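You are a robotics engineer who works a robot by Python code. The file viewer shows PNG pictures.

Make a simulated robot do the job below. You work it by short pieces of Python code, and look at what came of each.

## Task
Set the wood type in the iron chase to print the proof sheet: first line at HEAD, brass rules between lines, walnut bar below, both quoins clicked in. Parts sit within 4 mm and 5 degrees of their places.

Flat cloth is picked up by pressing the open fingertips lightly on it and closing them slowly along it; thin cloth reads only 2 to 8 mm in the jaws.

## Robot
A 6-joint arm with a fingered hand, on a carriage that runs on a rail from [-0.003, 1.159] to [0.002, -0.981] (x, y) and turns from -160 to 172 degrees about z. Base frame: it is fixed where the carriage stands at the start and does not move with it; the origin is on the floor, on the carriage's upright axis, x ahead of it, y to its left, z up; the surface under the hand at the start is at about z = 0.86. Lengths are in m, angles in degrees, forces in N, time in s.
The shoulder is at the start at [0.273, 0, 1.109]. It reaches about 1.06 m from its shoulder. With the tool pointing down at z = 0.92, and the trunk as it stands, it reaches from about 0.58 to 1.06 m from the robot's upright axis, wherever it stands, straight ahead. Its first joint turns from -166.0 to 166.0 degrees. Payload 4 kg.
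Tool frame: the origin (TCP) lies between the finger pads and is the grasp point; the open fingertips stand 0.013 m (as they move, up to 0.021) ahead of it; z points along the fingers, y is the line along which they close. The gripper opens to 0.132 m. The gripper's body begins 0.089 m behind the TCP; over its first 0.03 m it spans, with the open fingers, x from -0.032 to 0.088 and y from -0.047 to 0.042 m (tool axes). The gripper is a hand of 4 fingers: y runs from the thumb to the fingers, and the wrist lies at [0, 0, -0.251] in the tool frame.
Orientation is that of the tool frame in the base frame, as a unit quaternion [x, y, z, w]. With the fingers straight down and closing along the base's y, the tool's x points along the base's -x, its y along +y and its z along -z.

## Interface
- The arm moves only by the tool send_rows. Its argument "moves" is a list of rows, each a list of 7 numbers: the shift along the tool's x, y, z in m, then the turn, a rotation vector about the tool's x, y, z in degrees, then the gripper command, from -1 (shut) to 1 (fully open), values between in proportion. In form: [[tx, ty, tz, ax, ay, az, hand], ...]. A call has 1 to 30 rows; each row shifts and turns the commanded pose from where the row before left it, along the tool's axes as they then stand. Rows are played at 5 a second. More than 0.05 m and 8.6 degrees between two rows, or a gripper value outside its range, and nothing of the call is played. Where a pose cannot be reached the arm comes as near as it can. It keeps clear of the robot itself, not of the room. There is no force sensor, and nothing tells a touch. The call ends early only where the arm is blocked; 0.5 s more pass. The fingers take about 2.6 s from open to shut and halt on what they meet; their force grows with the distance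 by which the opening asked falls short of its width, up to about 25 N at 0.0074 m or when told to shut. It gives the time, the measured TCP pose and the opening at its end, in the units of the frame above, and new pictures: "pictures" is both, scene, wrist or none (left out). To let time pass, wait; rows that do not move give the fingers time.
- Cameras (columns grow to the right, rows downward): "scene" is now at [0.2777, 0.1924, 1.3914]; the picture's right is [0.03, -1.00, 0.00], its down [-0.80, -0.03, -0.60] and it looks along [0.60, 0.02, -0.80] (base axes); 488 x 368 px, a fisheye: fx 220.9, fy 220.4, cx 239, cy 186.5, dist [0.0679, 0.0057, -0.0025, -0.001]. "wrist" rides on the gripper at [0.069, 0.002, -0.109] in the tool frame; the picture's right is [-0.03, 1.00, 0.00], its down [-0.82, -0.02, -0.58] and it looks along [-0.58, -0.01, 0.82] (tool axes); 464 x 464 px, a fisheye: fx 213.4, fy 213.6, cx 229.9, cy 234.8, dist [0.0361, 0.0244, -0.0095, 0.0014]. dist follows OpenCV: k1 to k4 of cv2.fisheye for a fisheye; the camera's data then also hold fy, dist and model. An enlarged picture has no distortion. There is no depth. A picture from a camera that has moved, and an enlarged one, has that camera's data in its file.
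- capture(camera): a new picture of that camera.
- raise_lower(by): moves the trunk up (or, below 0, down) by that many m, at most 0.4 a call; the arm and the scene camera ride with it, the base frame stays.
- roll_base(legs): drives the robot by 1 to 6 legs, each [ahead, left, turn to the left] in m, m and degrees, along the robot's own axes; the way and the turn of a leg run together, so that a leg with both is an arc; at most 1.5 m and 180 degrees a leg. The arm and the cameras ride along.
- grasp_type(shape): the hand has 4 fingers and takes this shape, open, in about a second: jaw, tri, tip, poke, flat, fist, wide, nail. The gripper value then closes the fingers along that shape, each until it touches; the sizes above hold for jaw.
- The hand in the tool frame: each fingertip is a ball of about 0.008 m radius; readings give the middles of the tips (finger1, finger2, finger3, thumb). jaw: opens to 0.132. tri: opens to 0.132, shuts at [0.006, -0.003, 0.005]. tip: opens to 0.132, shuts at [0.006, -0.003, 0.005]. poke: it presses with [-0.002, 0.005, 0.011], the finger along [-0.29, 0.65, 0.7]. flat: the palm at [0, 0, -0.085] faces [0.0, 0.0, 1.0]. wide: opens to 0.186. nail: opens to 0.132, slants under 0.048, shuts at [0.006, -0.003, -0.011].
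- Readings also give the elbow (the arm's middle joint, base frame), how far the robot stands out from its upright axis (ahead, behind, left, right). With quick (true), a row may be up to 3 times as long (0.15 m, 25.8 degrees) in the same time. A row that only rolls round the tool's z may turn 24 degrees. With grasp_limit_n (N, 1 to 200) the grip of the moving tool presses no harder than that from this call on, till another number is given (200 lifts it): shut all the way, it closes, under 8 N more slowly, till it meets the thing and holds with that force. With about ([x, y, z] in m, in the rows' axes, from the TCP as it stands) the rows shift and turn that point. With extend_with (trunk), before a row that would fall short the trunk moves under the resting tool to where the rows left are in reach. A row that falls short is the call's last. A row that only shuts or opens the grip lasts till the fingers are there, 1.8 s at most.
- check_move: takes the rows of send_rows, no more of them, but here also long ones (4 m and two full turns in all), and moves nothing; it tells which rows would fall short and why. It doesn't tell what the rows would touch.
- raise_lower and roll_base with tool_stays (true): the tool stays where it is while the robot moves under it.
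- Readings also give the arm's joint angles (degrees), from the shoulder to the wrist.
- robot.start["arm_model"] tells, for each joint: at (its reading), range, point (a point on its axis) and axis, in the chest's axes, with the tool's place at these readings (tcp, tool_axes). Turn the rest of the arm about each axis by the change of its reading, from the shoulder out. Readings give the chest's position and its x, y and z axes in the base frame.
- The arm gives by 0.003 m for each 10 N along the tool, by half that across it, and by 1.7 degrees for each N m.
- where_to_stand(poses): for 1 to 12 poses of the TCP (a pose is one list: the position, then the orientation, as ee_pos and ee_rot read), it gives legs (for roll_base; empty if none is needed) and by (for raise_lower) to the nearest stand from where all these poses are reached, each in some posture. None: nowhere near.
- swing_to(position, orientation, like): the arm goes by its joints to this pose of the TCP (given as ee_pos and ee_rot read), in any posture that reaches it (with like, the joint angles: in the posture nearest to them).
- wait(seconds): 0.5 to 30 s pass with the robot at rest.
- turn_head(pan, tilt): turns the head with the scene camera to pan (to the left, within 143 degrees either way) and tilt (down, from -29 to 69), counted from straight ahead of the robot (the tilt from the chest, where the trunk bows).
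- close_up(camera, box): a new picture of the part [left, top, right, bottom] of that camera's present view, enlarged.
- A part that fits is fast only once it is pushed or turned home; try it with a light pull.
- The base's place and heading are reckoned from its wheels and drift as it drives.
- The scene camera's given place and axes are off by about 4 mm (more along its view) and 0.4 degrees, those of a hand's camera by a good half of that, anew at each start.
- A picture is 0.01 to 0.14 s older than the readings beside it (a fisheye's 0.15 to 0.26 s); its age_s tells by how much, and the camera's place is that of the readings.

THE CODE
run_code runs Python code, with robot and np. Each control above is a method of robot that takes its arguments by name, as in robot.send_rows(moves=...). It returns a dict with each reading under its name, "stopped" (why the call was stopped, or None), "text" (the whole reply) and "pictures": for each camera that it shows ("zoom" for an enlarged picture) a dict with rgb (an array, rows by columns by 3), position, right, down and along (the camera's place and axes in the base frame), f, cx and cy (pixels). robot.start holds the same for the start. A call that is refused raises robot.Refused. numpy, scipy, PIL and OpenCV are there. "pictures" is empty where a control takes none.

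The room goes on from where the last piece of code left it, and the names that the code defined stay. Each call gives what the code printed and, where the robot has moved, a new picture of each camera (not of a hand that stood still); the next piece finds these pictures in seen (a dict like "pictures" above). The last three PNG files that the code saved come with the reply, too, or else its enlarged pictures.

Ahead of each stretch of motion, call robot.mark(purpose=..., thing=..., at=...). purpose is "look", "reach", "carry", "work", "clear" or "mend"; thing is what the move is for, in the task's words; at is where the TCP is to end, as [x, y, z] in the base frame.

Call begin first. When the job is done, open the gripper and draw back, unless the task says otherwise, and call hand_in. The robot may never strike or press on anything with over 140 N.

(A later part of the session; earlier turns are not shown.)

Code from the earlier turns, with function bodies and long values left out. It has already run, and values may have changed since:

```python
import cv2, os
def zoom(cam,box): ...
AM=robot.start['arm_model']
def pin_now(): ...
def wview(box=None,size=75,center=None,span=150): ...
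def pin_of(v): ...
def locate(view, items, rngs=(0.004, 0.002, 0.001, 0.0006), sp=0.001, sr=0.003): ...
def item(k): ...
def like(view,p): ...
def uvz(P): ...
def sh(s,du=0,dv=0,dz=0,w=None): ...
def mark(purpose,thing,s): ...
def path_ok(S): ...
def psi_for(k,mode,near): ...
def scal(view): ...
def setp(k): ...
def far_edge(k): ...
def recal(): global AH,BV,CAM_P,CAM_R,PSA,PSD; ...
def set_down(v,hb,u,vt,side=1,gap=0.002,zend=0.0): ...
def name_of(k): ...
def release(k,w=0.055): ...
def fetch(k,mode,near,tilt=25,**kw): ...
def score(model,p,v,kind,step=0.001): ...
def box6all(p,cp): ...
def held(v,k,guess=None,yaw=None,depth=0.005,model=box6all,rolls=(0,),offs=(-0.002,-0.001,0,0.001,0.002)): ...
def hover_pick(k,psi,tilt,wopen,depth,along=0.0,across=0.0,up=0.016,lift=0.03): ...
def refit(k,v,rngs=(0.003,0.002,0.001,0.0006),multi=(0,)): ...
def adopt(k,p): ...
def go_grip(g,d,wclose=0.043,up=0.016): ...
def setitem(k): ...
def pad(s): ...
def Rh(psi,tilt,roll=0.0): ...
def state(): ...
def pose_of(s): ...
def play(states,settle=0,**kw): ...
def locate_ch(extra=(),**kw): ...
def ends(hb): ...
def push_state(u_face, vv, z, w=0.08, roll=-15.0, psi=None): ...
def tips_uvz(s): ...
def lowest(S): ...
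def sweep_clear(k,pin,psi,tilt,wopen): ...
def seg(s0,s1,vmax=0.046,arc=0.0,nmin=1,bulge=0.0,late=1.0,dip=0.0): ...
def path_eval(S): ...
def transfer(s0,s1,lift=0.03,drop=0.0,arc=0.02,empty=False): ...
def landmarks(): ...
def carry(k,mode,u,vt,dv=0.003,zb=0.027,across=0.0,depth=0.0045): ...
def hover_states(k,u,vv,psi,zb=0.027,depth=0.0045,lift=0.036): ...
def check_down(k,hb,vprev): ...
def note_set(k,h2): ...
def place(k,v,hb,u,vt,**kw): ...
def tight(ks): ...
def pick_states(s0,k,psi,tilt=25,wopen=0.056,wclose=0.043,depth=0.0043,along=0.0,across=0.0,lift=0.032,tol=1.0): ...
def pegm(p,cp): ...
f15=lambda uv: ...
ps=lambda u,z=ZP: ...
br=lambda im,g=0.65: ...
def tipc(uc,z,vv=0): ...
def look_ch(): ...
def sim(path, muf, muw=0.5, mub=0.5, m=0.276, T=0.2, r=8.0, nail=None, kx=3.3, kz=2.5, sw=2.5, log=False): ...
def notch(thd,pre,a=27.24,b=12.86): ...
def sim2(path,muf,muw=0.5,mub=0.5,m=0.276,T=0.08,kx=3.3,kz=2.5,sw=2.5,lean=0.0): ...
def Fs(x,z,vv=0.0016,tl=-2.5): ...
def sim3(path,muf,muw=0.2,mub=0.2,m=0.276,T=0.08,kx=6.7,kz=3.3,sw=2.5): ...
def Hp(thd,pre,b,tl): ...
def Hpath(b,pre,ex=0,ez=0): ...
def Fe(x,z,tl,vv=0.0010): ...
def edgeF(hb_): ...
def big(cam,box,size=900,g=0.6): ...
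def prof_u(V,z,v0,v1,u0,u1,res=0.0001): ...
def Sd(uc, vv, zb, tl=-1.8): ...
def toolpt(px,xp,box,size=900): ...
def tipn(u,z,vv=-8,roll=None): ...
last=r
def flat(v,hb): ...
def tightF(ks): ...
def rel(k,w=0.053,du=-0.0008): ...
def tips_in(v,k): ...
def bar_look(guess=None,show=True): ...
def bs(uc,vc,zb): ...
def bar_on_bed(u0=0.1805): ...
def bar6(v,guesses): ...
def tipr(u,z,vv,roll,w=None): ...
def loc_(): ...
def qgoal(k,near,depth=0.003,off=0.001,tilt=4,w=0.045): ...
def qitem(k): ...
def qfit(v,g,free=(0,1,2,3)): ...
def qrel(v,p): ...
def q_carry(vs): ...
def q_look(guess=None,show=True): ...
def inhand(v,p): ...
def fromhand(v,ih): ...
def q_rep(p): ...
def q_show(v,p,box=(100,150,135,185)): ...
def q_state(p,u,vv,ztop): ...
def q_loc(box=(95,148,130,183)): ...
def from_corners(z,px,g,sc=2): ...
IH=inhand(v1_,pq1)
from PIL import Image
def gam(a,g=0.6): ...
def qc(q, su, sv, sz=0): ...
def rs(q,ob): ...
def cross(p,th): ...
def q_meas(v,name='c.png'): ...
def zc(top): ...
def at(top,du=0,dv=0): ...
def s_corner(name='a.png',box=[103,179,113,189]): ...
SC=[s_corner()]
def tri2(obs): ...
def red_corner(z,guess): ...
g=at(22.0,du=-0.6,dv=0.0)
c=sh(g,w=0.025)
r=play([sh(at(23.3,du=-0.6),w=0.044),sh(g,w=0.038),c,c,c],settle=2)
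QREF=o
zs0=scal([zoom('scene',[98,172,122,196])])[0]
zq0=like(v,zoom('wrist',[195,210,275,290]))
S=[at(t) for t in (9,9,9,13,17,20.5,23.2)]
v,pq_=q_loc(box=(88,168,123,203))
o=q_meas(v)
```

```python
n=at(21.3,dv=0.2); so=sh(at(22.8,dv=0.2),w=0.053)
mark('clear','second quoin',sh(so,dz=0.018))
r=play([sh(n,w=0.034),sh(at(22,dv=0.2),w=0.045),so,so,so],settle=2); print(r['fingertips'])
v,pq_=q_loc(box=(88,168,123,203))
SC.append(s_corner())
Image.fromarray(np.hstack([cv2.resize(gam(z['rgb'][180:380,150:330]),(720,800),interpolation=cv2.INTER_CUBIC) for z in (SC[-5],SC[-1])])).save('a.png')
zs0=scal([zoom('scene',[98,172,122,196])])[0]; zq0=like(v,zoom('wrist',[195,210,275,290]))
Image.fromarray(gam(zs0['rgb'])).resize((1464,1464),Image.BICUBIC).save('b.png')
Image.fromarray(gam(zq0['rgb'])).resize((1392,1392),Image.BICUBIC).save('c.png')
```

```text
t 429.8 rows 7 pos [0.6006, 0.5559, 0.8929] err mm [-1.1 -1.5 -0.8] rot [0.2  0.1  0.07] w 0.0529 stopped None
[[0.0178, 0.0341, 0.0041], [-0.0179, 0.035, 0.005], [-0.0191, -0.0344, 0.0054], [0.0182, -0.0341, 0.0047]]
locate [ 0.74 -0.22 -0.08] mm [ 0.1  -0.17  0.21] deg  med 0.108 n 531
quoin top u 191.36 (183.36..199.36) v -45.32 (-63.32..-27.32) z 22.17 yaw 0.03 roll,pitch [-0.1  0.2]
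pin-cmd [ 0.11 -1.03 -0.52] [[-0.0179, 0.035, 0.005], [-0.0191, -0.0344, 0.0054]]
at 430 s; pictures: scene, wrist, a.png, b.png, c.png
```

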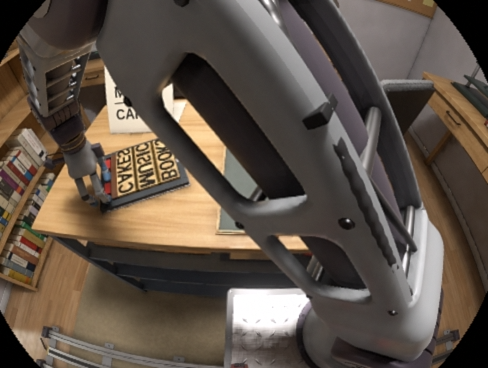

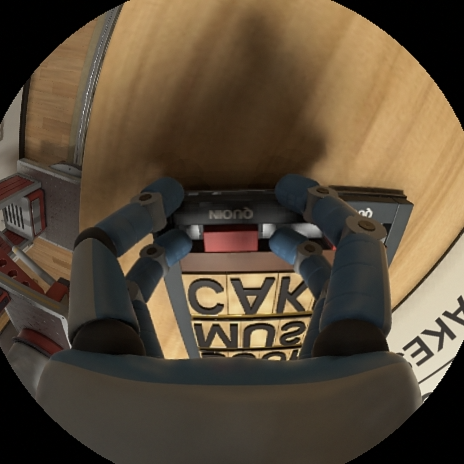

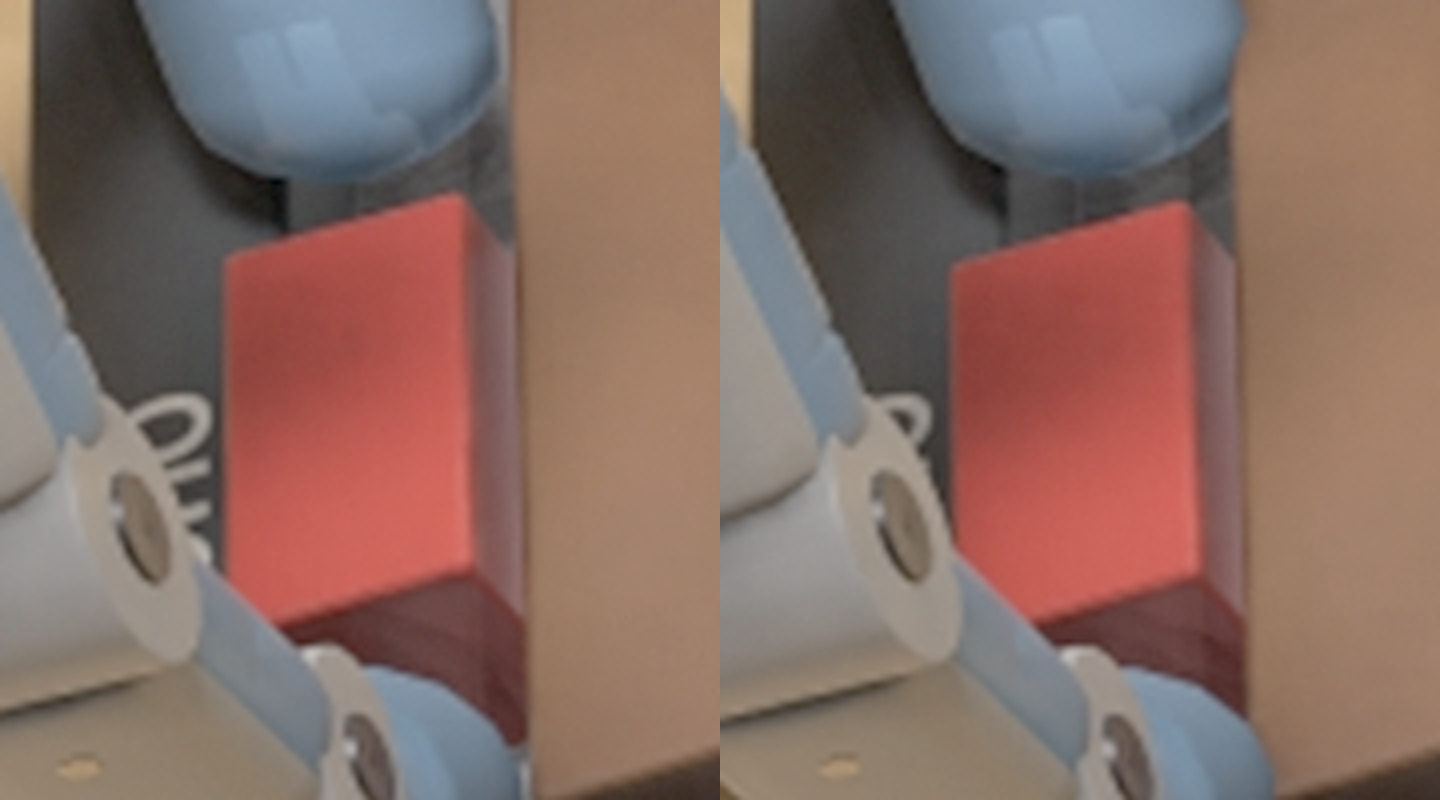

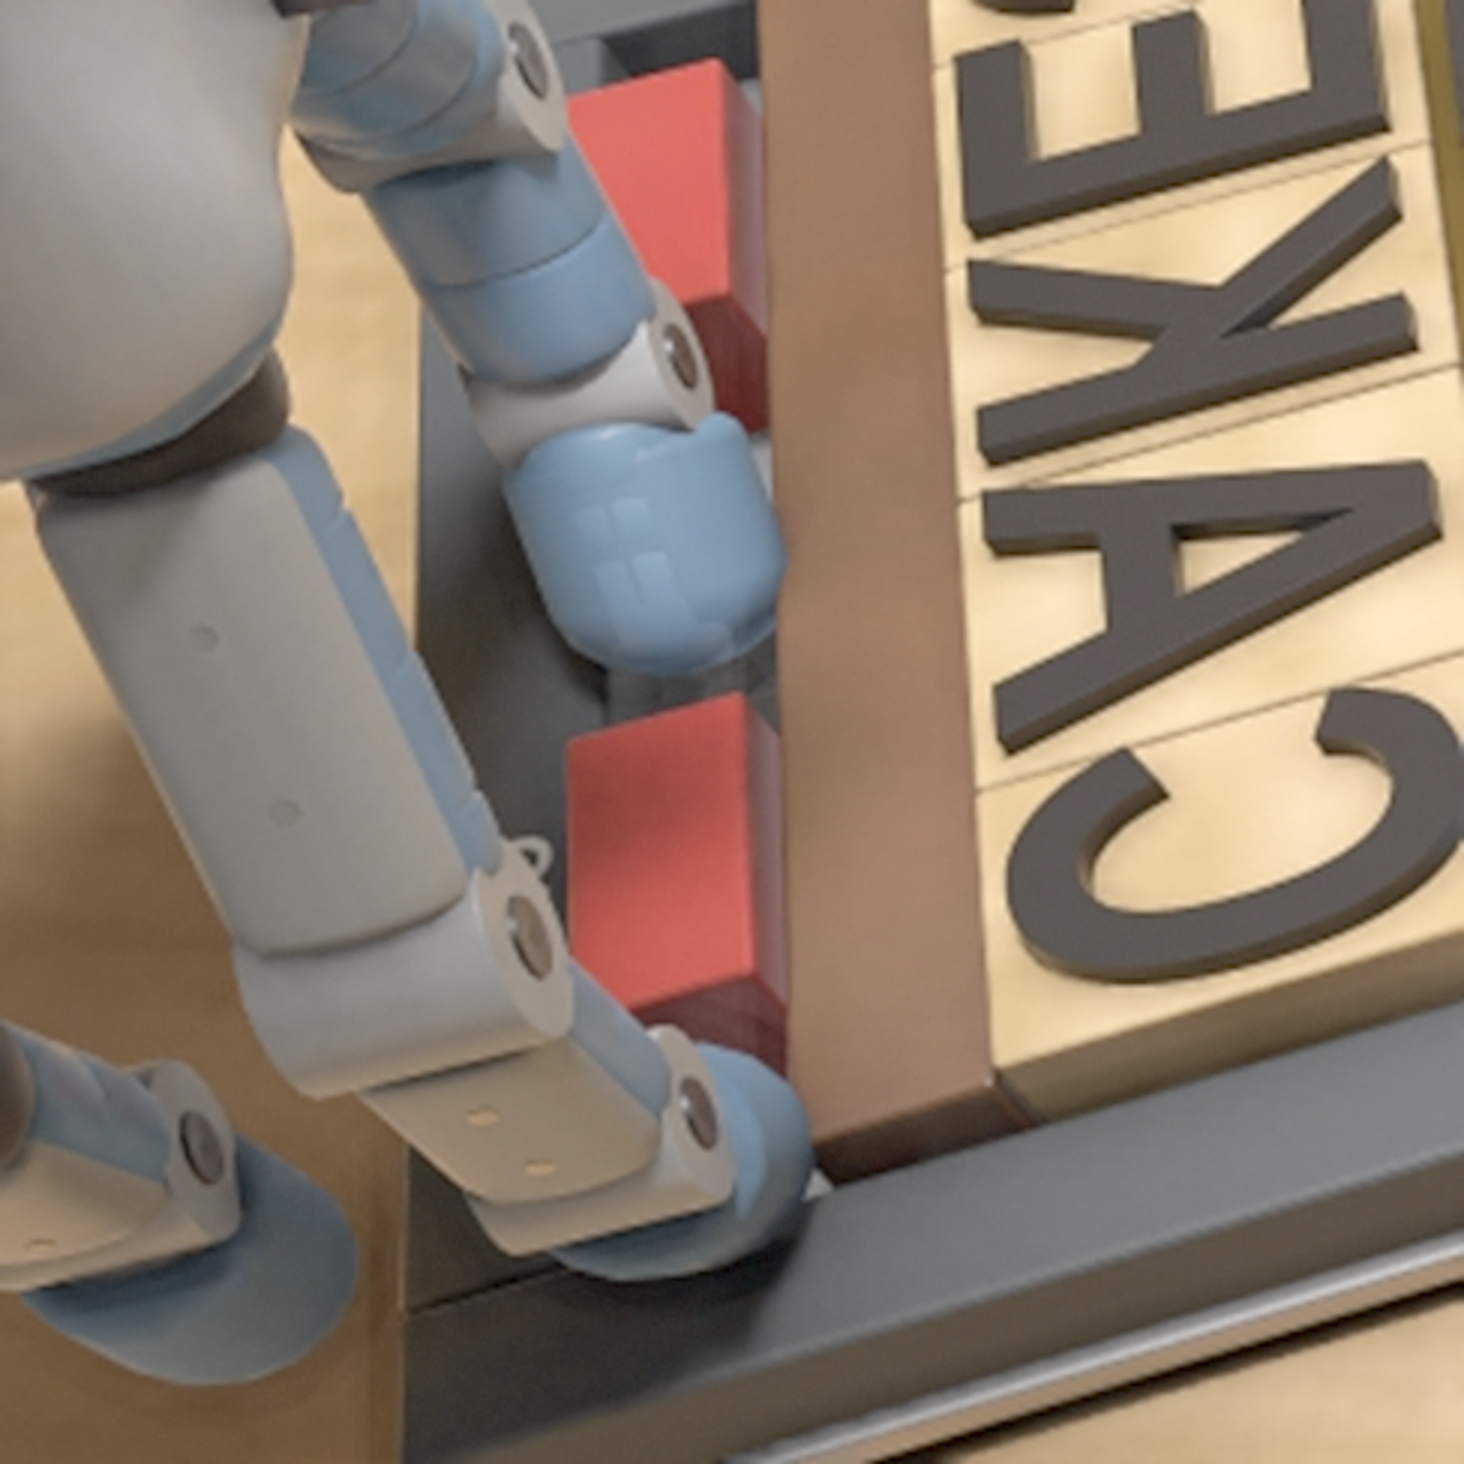

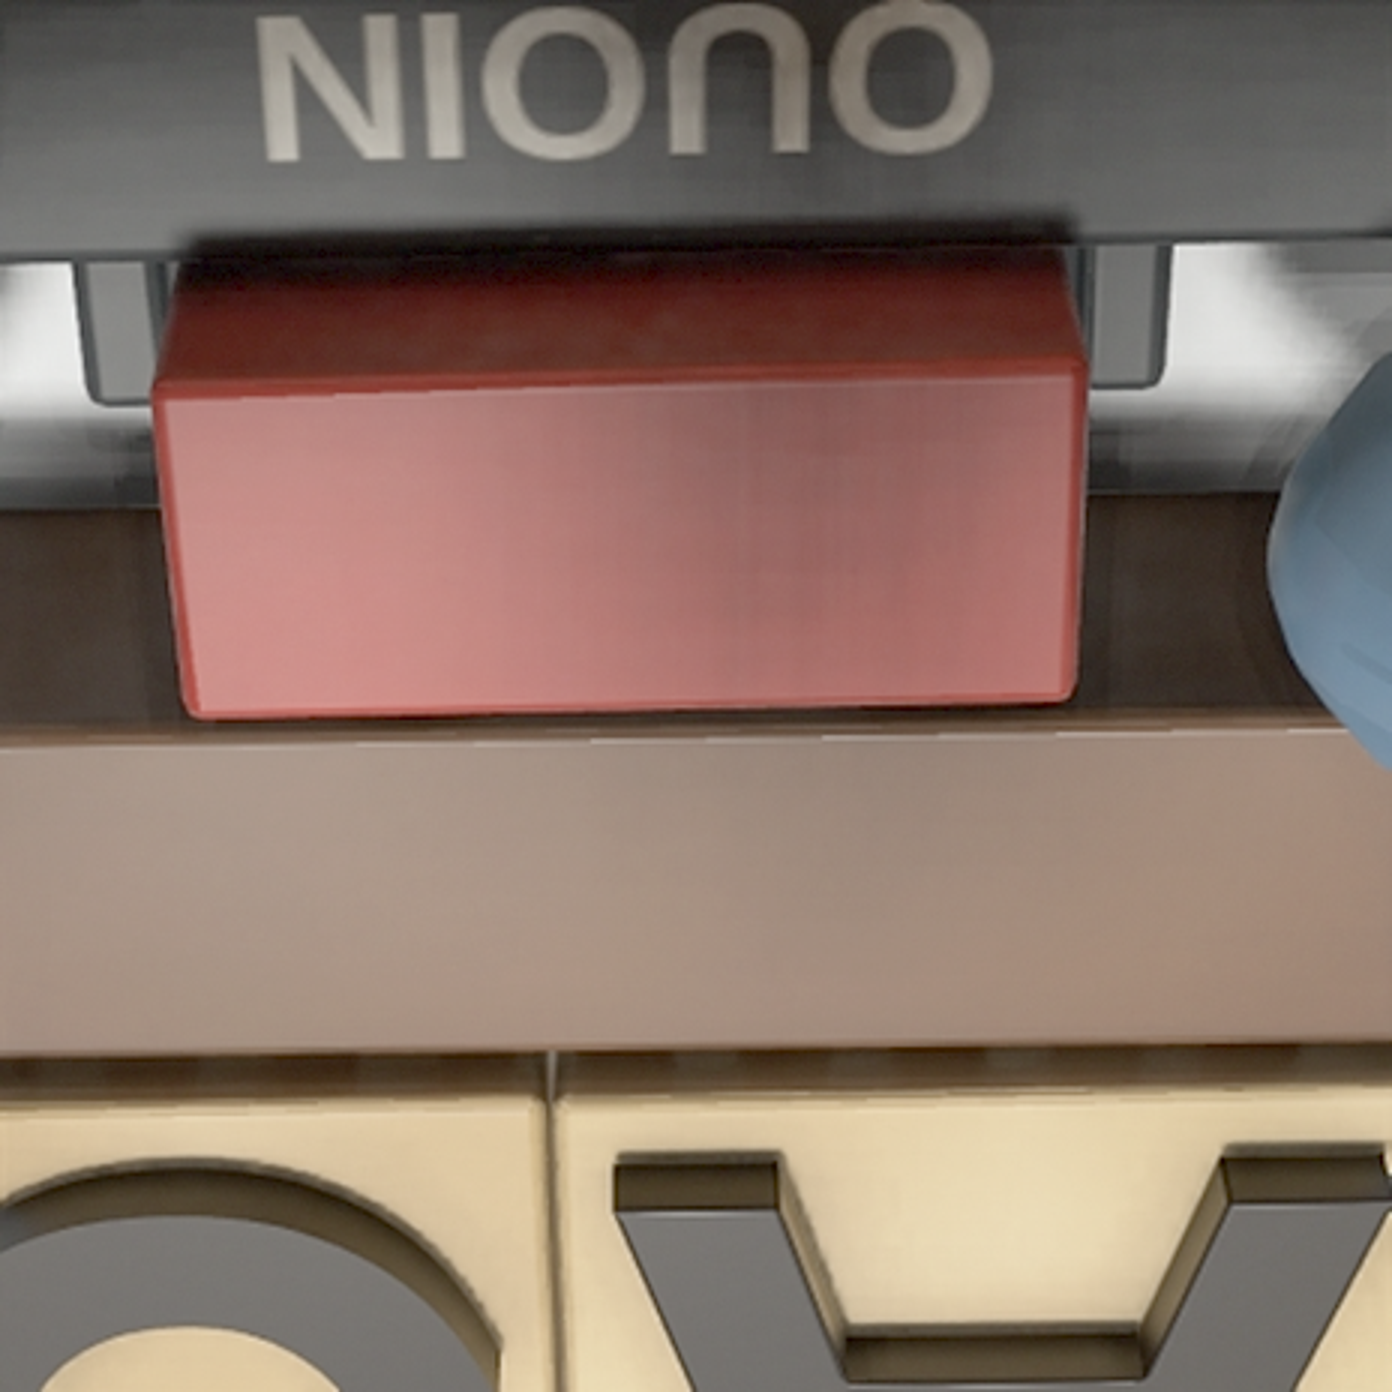

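```python
print('Q2 far/head',tri2([(zs0,(743,689)),(zq0,(1076,703))]))
print('Q2 far/foot',tri2([(zs0,(565,742)),(zq0,(1088,360))]))
print('Q2 near/head',tri2([(zs0,(754,975)),(zq0,(186,722))]))
print('A face',tri2([(zs0,(1001,738)),(zq0,(615,1213))]),tri2([(zs0,(983,542)),(zq0,(1226,1201))]))
print(state(), uvz(state())*1000)
```

```text
Q2 far/head (array([184.57, -27.29,  19.52]), np.float64(1.2))
Q2 far/foot (array([200.46, -27.6 ,  19.56]), np.float64(0.8))
Q2 near/head (array([184.27, -63.08,  19.38]), np.float64(0.3))
A face (array([160.49, -46.22,  22.71]), np.float64(1.1)) (array([160.89, -20.18,  22.9 ]), np.float64(1.1))
[ 6.08829740e-01  5.41348252e-01  8.87443381e-01 -6.60471212e+01
  4.00000000e+00  5.30000000e-02  0.00000000e+00] [191.71255393 -43.98615967  21.97843888]
at 430 s; pictures: none, as the robot has not moved
```

```python
s0=state()
S=[sh(s0,du=0.0004,dv=dv_,dz=dz_,w=w_) for dv_,dz_,w_ in((0,0.006,0.053),(0.002,0.015,0.053),(0.018,0.021,0.051),(0.045,0.023,0.049),(0.072,0.021,0.048),(0.088,0.015,0.048),(0.0897,0.008,0.048),(0.0897,0.004,0.048))]
assert path_ok(S)
mark('reach','first quoin',sh(S[-1],dz=-0.005))
r=play(S,settle=3); print(r['fingertips'])
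v,pq_=q_loc(box=(95,148,130,183))
zs0=scal([zoom('scene',[98,150,122,174])])[0]; zq0=like(v,zoom('wrist',[195,200,275,280]))
Image.fromarray(gam(zs0['rgb'])).resize((1464,1464),Image.BICUBIC).save('a.png')
Image.fromarray(gam(zq0['rgb'])).resize((1392,1392),Image.BICUBIC).save('c.png')
```

```text
Traceback (most recent call last):
  File "code31", line 11, in path_ok
    p,Rr,g=pose_of(s); q2,e=ik(p,Rr,q); worst=max(worst,np.abs(q2-q).max()); q=q2; ext.append(np.r_[np.minimum(q-jr[:,0],jr[:,1]-q),-e])
                            ~~^^^^^^^^
  File "code17", line 13, in ik
    s=least_squares(f,q0,method='lm'); return s.x,np.abs(s.fun).max()
  File "code17", line 12, in f
    a,b=fk(q); return np.concatenate([(a-p)*1000,(b*Rr.inv()).as_rotvec()*200])
        ~~^^^
  File "code17", line 8, in fk
    Rj=R.from_rotvec(ja[j]/np.linalg.norm(ja[j])*np.radians(qq-at[j])); p=jp[j]+Rj.apply(p-jp[j]); Rr=Rj*Rr
                                                               ~~^^^
TypeError: 'function' object is not subscriptable
at 430 s; pictures: none, as the robot has not moved
```

```python
qat=at
at=np.array(AM['at'])
s0=state()
S=[sh(s0,du=0.0004,dv=dv_,dz=dz_,w=w_) for dv_,dz_,w_ in((0,0.006,0.053),(0.002,0.015,0.053),(0.018,0.021,0.051),(0.045,0.023,0.049),(0.072,0.021,0.048),(0.088,0.015,0.048),(0.0897,0.008,0.048),(0.0897,0.004,0.048))]
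assert path_ok(S)
mark('reach','first quoin',sh(S[-1],dz=-0.005))
r=play(S,settle=3); print(r['fingertips'])
v,pq_=q_loc(box=(95,148,130,183))
zs0=scal([zoom('scene',[98,150,122,174])])[0]; zq0=like(v,zoom('wrist',[195,200,275,280]))
Image.fromarray(gam(zs0['rgb'])).resize((1464,1464),Image.BICUBIC).save('a.png')
Image.fromarray(gam(zq0['rgb'])).resize((1392,1392),Image.BICUBIC).save('c.png')
```

```text
joint margins [103.  70.  60. 160.  52. 138.] max step 5.9 min |j6| None end [-56.  48.  68.   4.  62.  31.]
t 432.1 rows 11 pos [0.6826, 0.5947, 0.8974] err mm [-0.9  0.6 -0.3] rot [0.2  0.1  0.07] w 0.048 stopped None
[[0.0177, 0.032, 0.0047], [-0.0186, 0.0319, 0.0053], [-0.018, -0.0306, 0.0052], [0.019, -0.0318, 0.0052]]
locate [0.44 1.65 0.07] mm [-0.15 -0.11  0.09] deg  med 0.137 n 440
quoin top u 193.17 (185.17..201.17) v 46.01 (28.01..64.01) z 27.43 yaw -0.07 roll,pitch [ 0.  -0.1]
pin-cmd [1.51 0.59 0.74] [[-0.0186, 0.0319, 0.0053], [-0.018, -0.0306, 0.0052]]
at 432 s; pictures: scene, wrist, b.png, a.png, c.png
```

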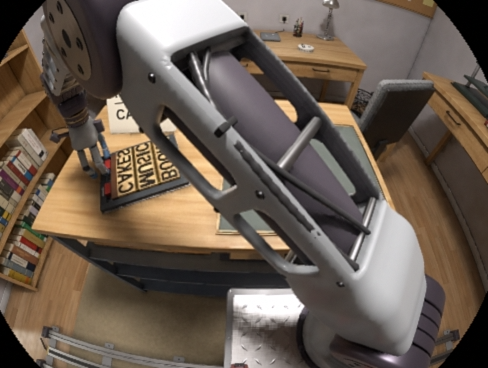

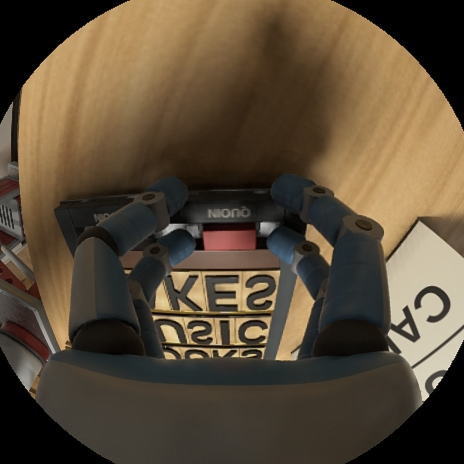

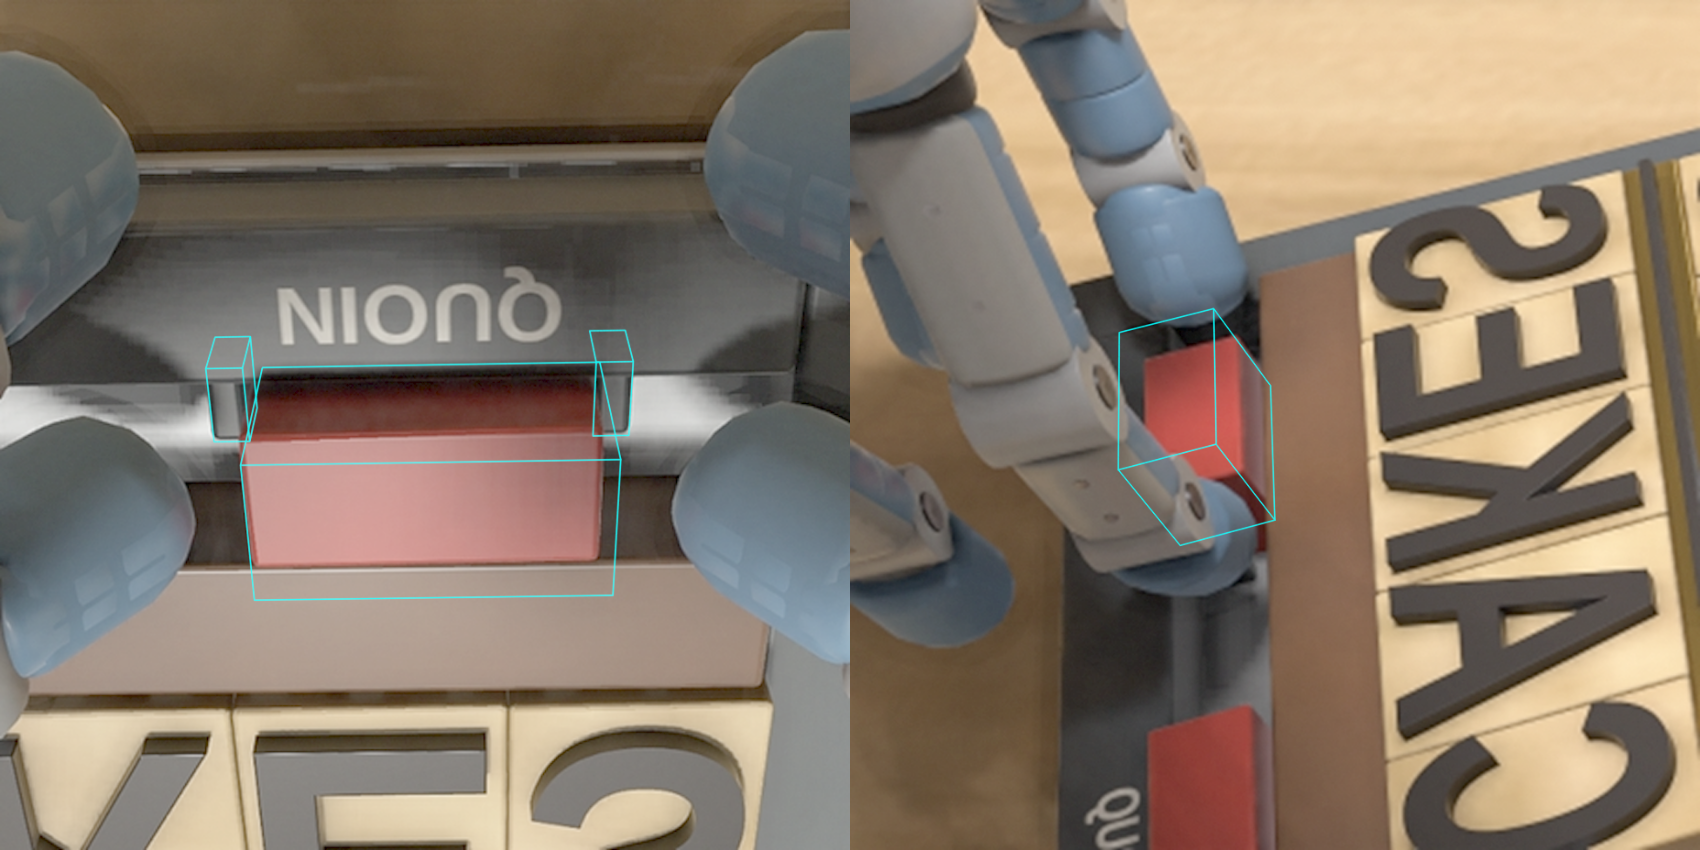

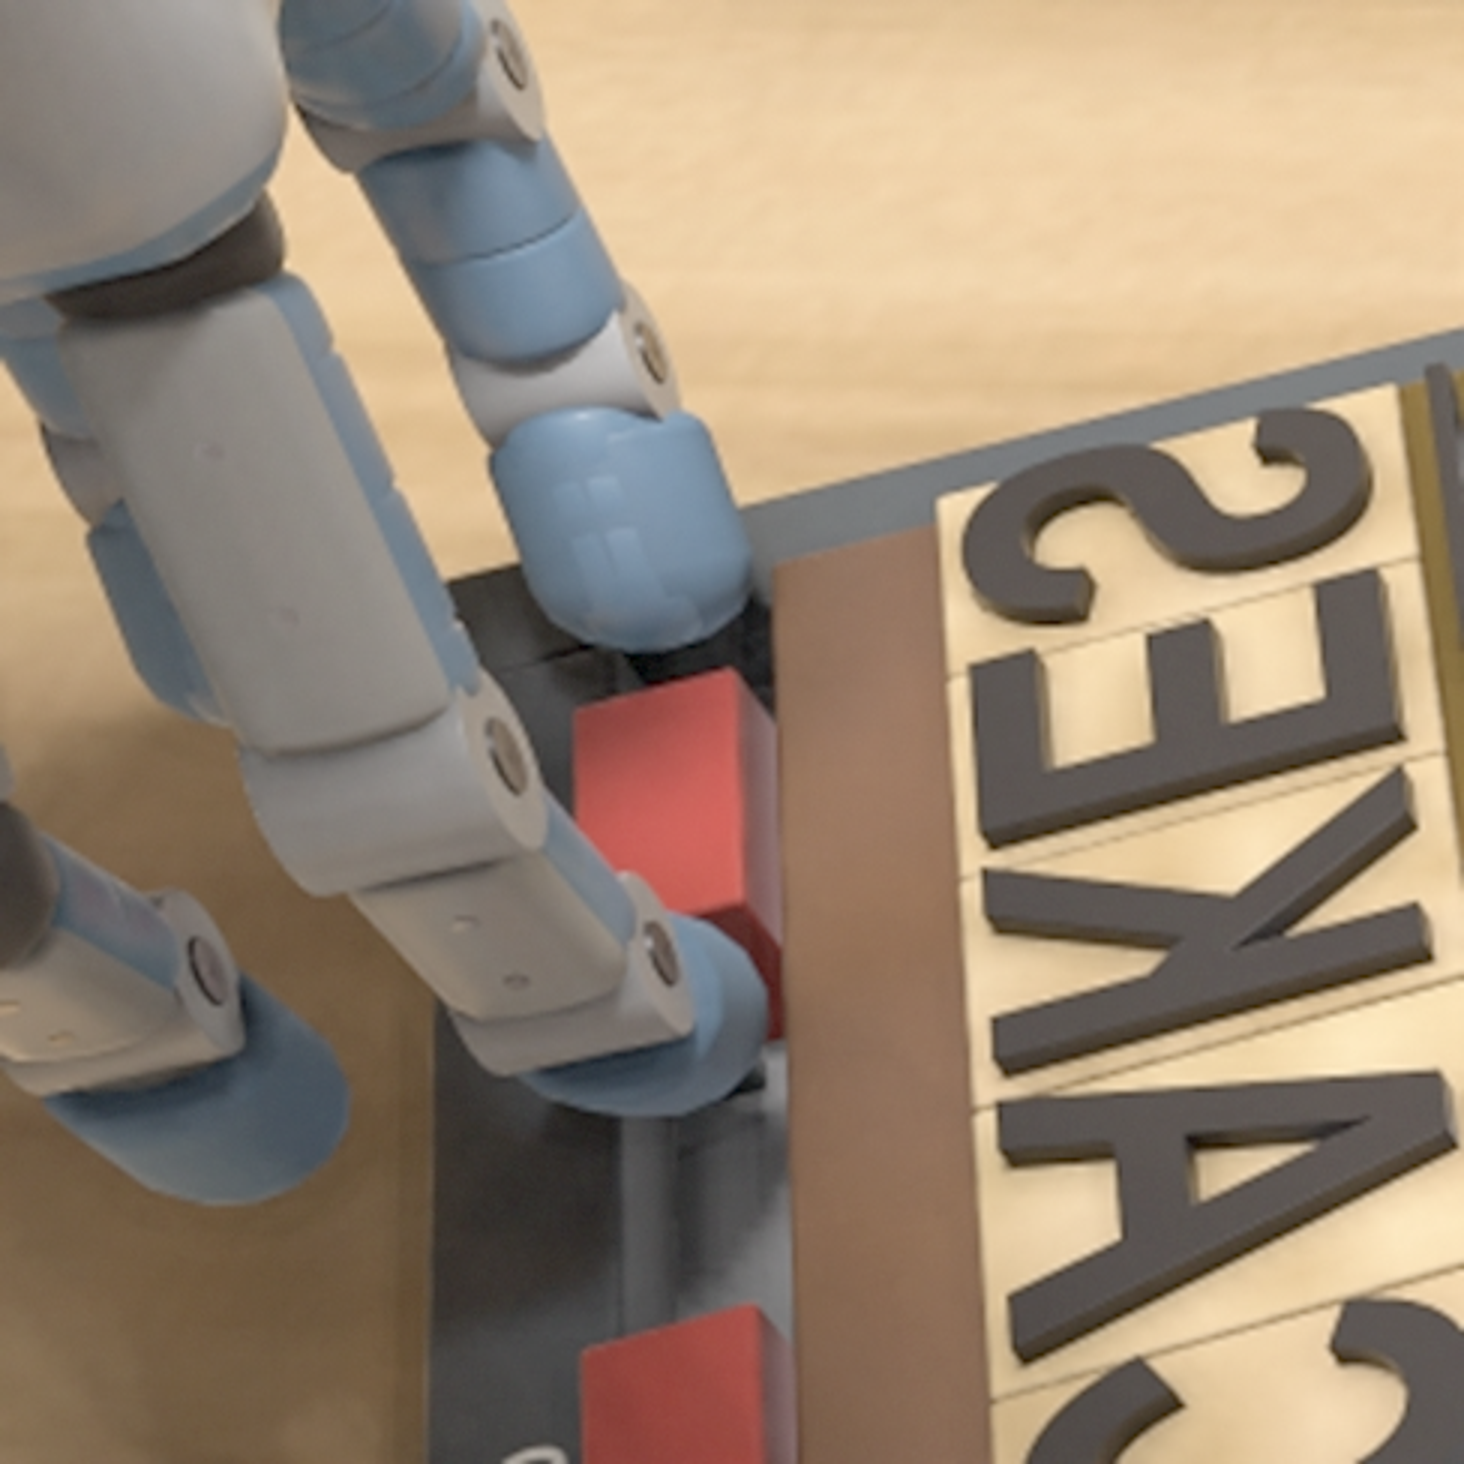

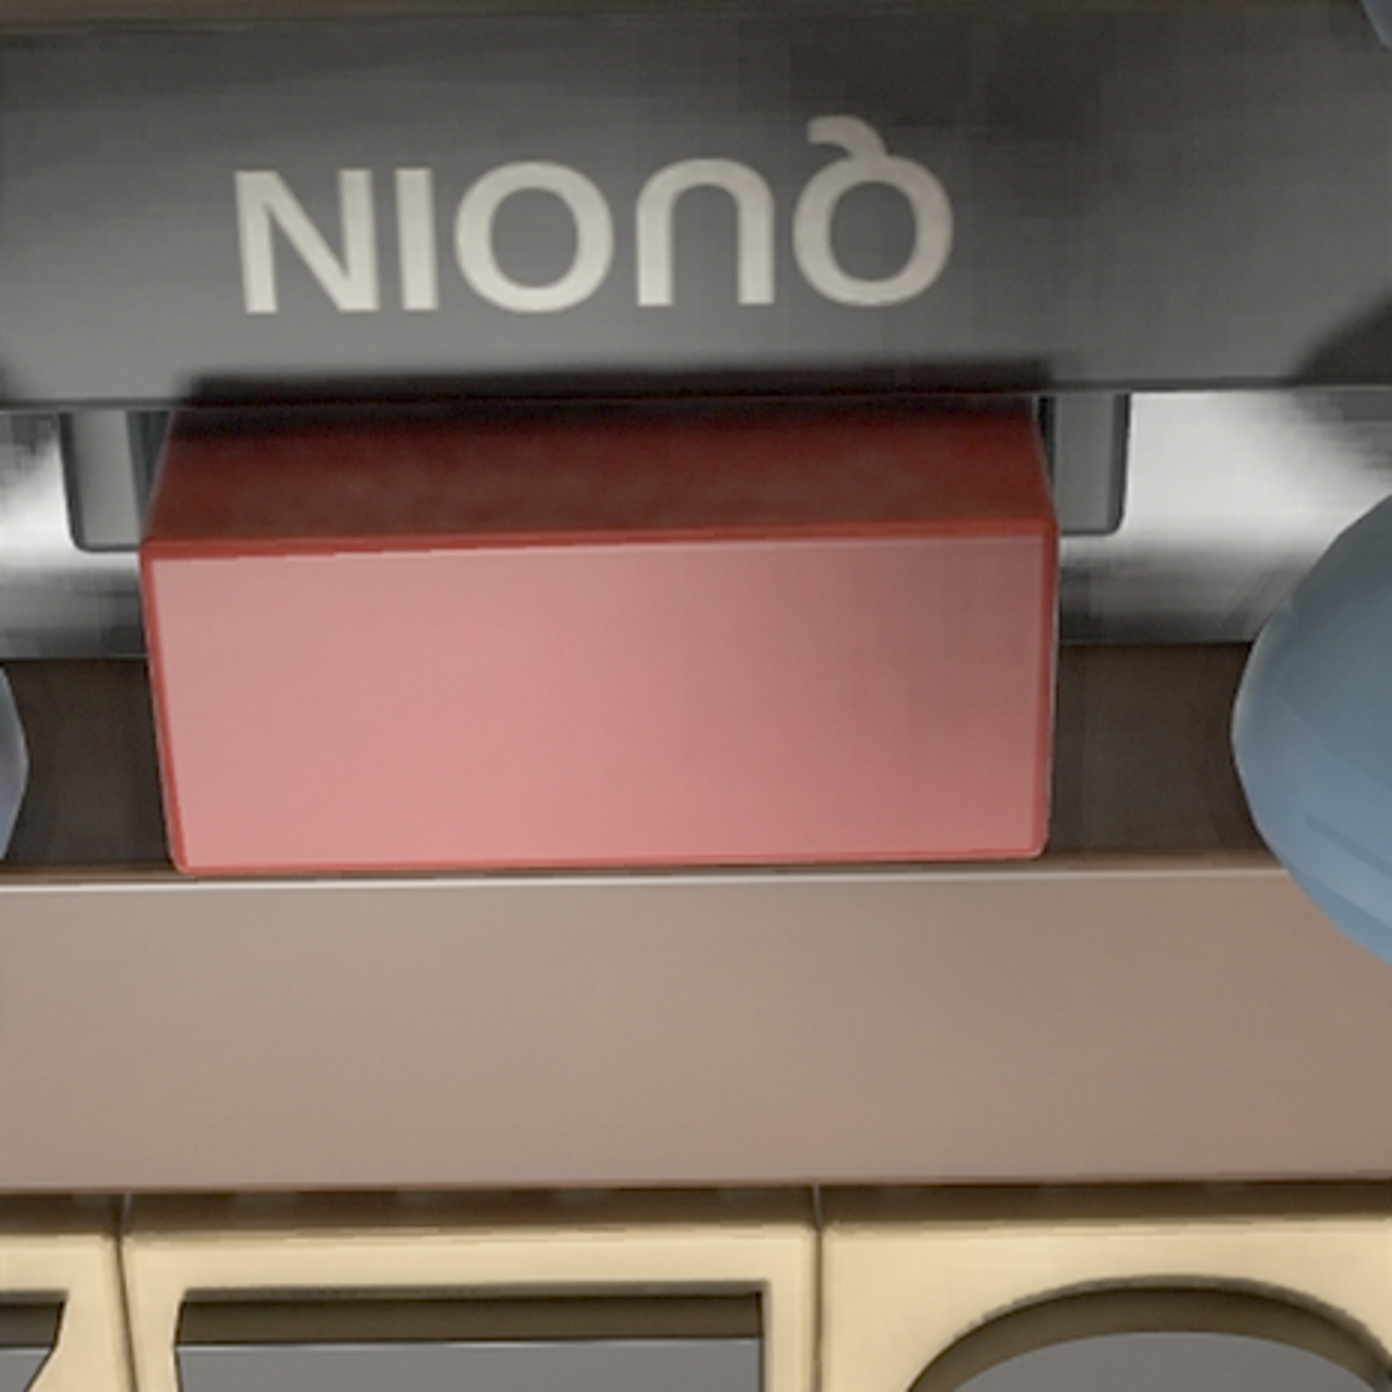

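```python
print('Q1',tri2([(zs0,(734,667)),(zq0,(1048,857))]),tri2([(zs0,(573,712)),(zq0,(1057,520))]),tri2([(zs0,(746,903)),(zq0,(174,877))]))
ZQ0=state()[2]-(0.02743+0.00067)
def s_corner1(): return scal([zoom('scene',[105,156,115,166])])[0]
SC1=[s_corner1()]
g=qat(22.4,du=-0.7,dv=-1.1); c=sh(g,w=0.025)
mark('reach','first quoin',g)
r=play([sh(g,dz=0.002,w=0.044),sh(g,w=0.038),c,c,c],settle=2); print(r['fingertips'])
v,pq_=q_loc(box=(95,148,130,183))
SC1.append(s_corner1())
def cmp1(L): Image.fromarray(np.hstack([cv2.resize(gam(z['rgb'][200:400,140:320]),(1620//len(L),1800//len(L)),interpolation=cv2.INTER_CUBIC) for z in L])).save('a.png')
cmp1(SC1)
o=q_meas(v); QREF=o
```

```text
Q1 (array([184.67,  63.26,  20.62]), np.float64(0.6)) (array([200.5 ,  62.97,  20.43]), np.float64(0.4)) (array([184.19,  27.26,  20.47]), np.float64(0.4))
t 434.8 rows 7 pos [0.6821, 0.5938, 0.8922] err mm [-0.7  0.7  0.2] rot [0.04 0.07 0.13] w 0.0248 stopped None
[[0.0181, 0.0207, 0.0051], [-0.0177, 0.0242, 0.0062], [-0.0178, -0.0234, 0.0057], [0.0183, -0.02, 0.0052]]
locate [-0.61  0.06 -0.02] mm [ 0.05 -0.08  0.28] deg  med 0.145 n 395
quoin top u 191.87 (183.87..199.87) v 43.97 (25.97..61.97) z 20.69 yaw 0.13 roll,pitch [-0.   0.1]
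pin-cmd [ 0.92 -0.34 -0.3 ] [[-0.0177, 0.0242, 0.0062], [-0.0178, -0.0234, 0.0057]]
seen quoin u 192.70 v 43.94 z 20.99 yaw -0.9 roll 0.3 pitch 0.4 res 1.20 | px front [252.6 248.7] back [155.4 148.6] x [ 66.5 350.3  74.7 348.5]
  in hand: up mm (near,far) [0.67 0.83]  toward far mm 0.10
at 435 s; pictures: scene, wrist, b.png, a.png, c.png
```

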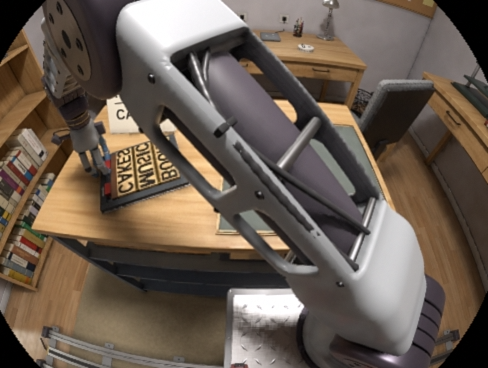

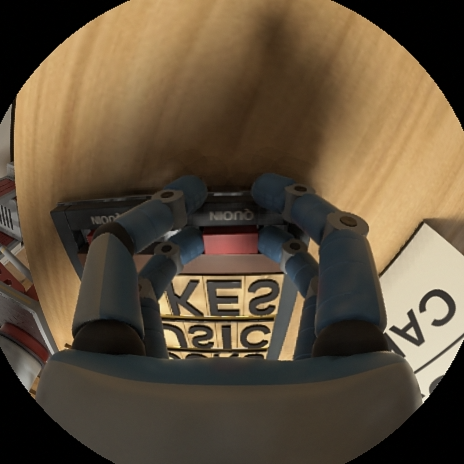

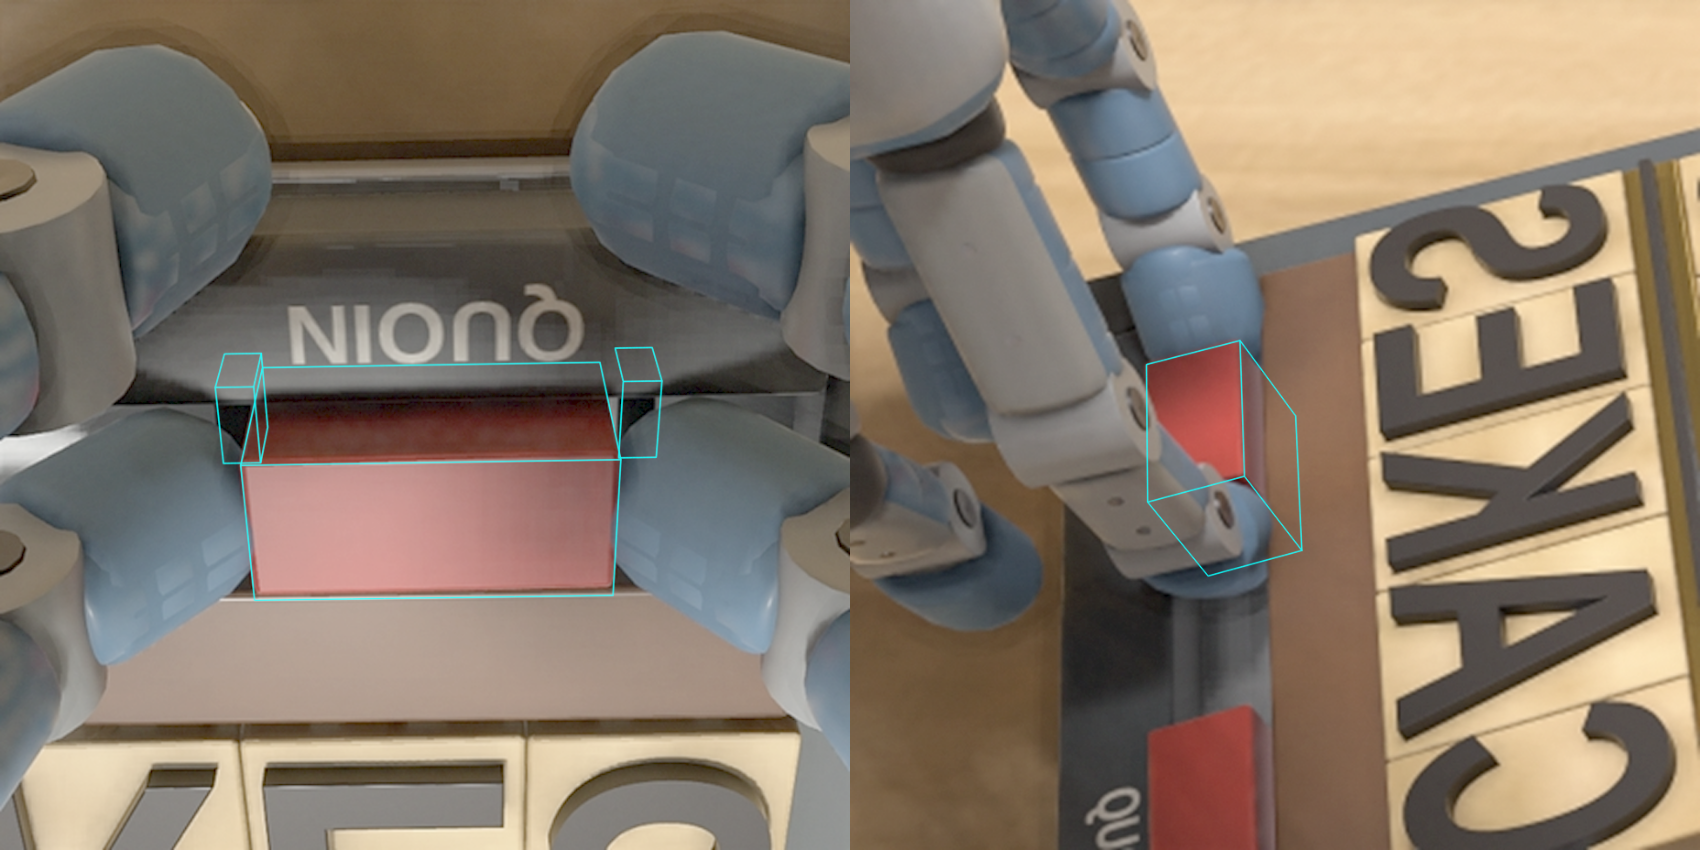

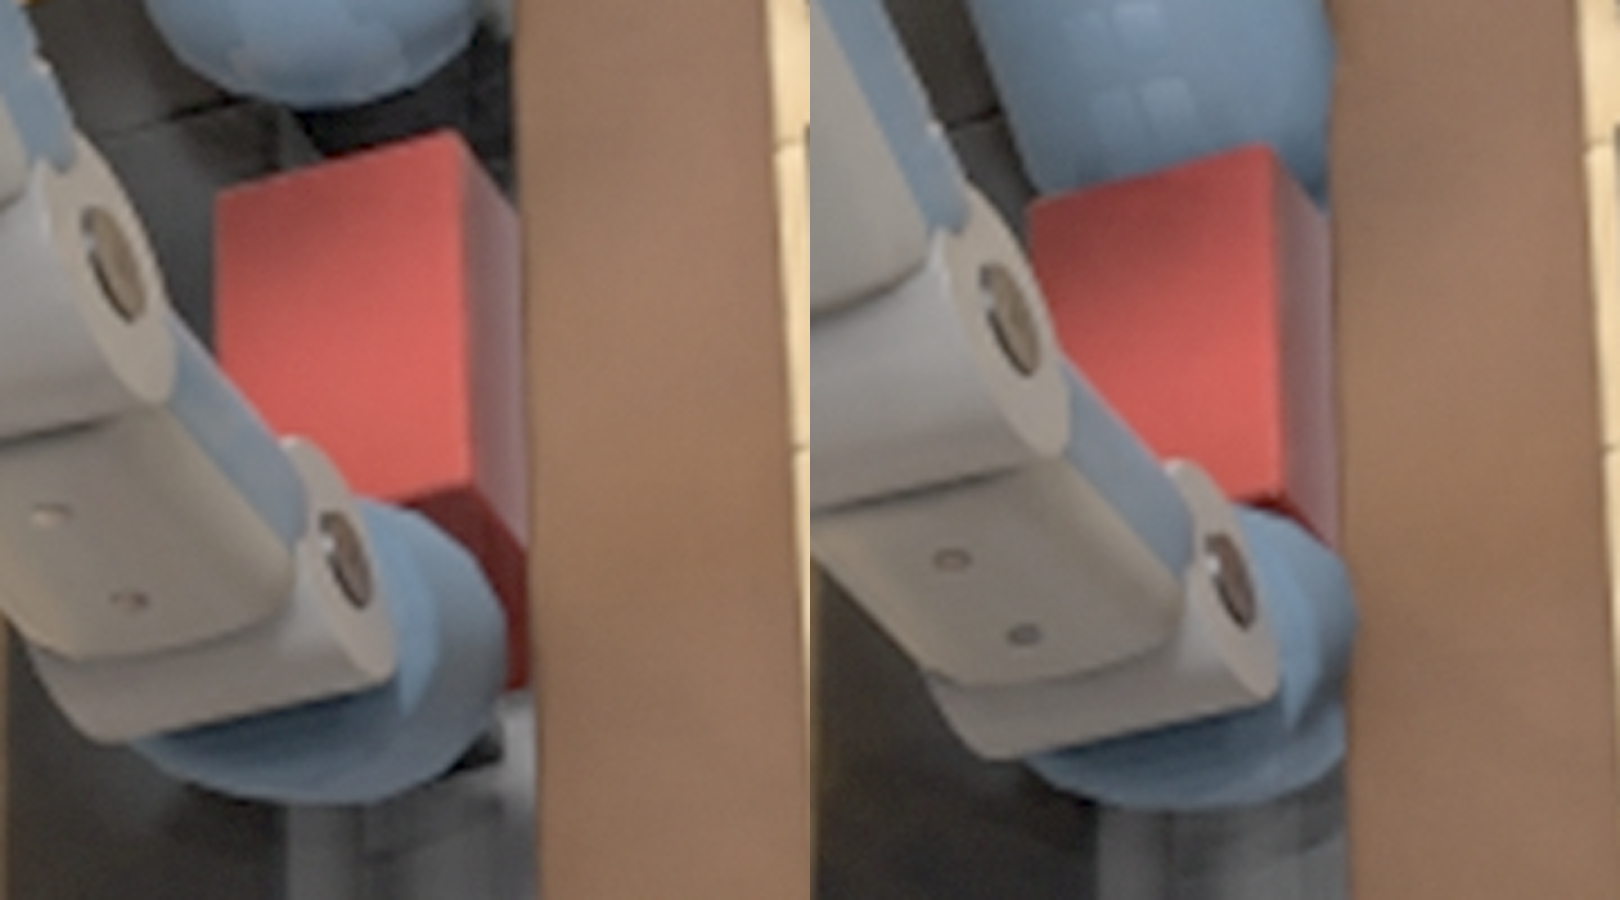

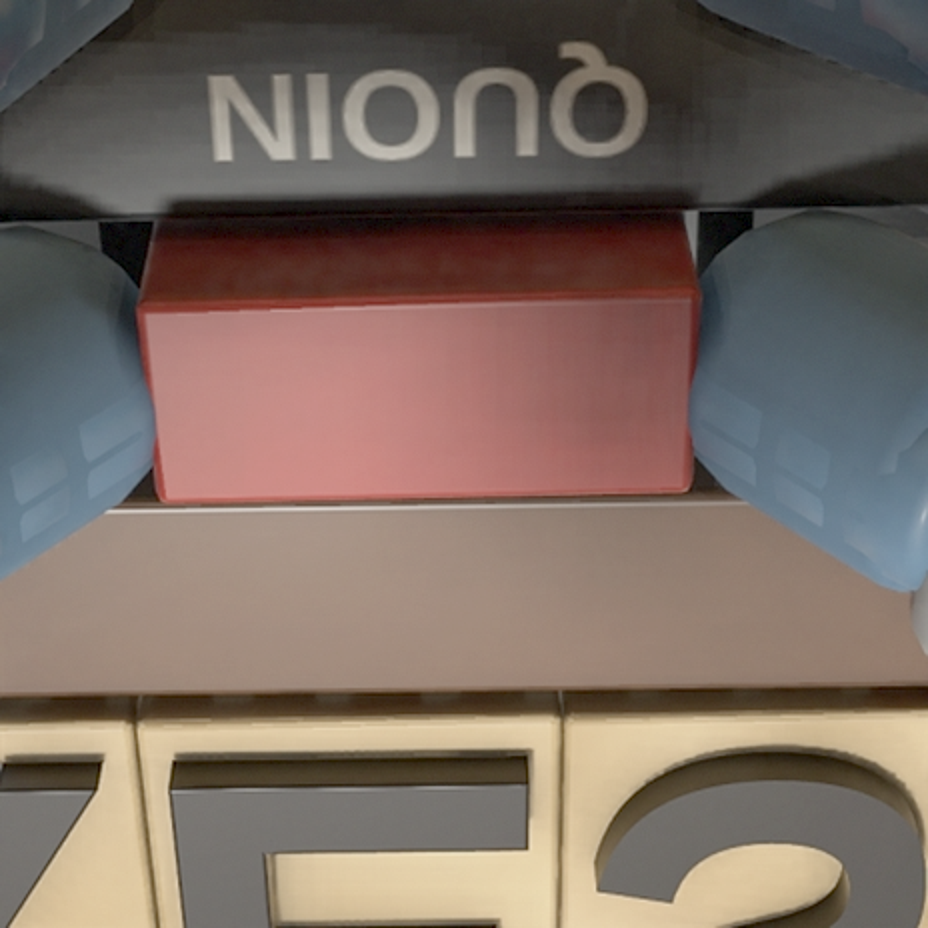

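```python
def q_loc(box=(95,148,130,183),keys=('BAR','K2','E','S2')):
    V=wview([10,20,464,360],size=80); v=locate(V,[item('CH')]+[setitem(k) for k in keys],rngs=(0.003,0.002,0.001,0.0006),sp=0.001)
    p=fromhand(v,IH); q_rep(p); print('pin-cmd',((uvz(pin_of(v))-uvz(pin_now()))*1000).round(2),last['fingertips'][1:3]); q_show(v,p,box); return v,p
v,pq_=q_loc()
s0=state(); g=sh(s0,dv=0.0008,du=0.0003,dz=0.0014); c=sh(g,w=0.025)
mark('mend','first quoin: grip higher up',g)
r=play([sh(s0,w=0.05),sh(s0,w=0.05),sh(s0,w=0.05,dz=0.0005,dv=0.0004),sh(g,w=0.05),sh(g,w=0.04),c,c,c],settle=2); print(r['fingertips'])
v,pq_=q_loc()
SC1.append(s_corner1()); cmp1([SC1[0],SC1[-1]])
o=q_meas(v); QREF=o
```

```text
locate [-0.58 -0.02 -0.03] mm [ 0.06 -0.08  0.27] deg  med 0.137 n 457
quoin top u 191.81 (183.81..199.81) v 43.97 (25.97..61.97) z 20.67 yaw 0.13 roll,pitch [-0.   0.1]
pin-cmd [ 0.85 -0.34 -0.33] [[-0.0177, 0.0242, 0.0062], [-0.0178, -0.0234, 0.0057]]
t 438.7 rows 10 pos [0.6813, 0.5931, 0.8929] err mm [-2.1 -0.6 -0.5] rot [0.04 0.07 0.13] w 0.0251 stopped None
[[0.0181, 0.0207, 0.0051], [-0.0177, 0.0242, 0.0062], [-0.0178, -0.0234, 0.0057], [0.0183, -0.02, 0.0052]]
locate [-0.79  0.44  0.37] mm [-0.03 -0.06  0.28] deg  med 0.135 n 470
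quoin top u 191.87 (183.87..199.87) v 44.01 (26.01..62.01) z 21.97 yaw 0.12 roll,pitch [-0.   0.1]
pin-cmd [ 0.61 -1.11 -0.42] [[-0.0177, 0.0242, 0.0062], [-0.0178, -0.0234, 0.0057]]
seen quoin u 192.63 v 44.02 z 20.94 yaw -0.3 roll 0.1 pitch 0.7 res 1.05 | px front [246.8 243.9] back [149.4 144.3] x [ 68.2 349.9  75.6 346.9]
  in hand: up mm (near,far) [-1.26 -0.98]  toward far mm 0.02
at 439 s; pictures: scene, wrist, b.png, a.png, c.png
```

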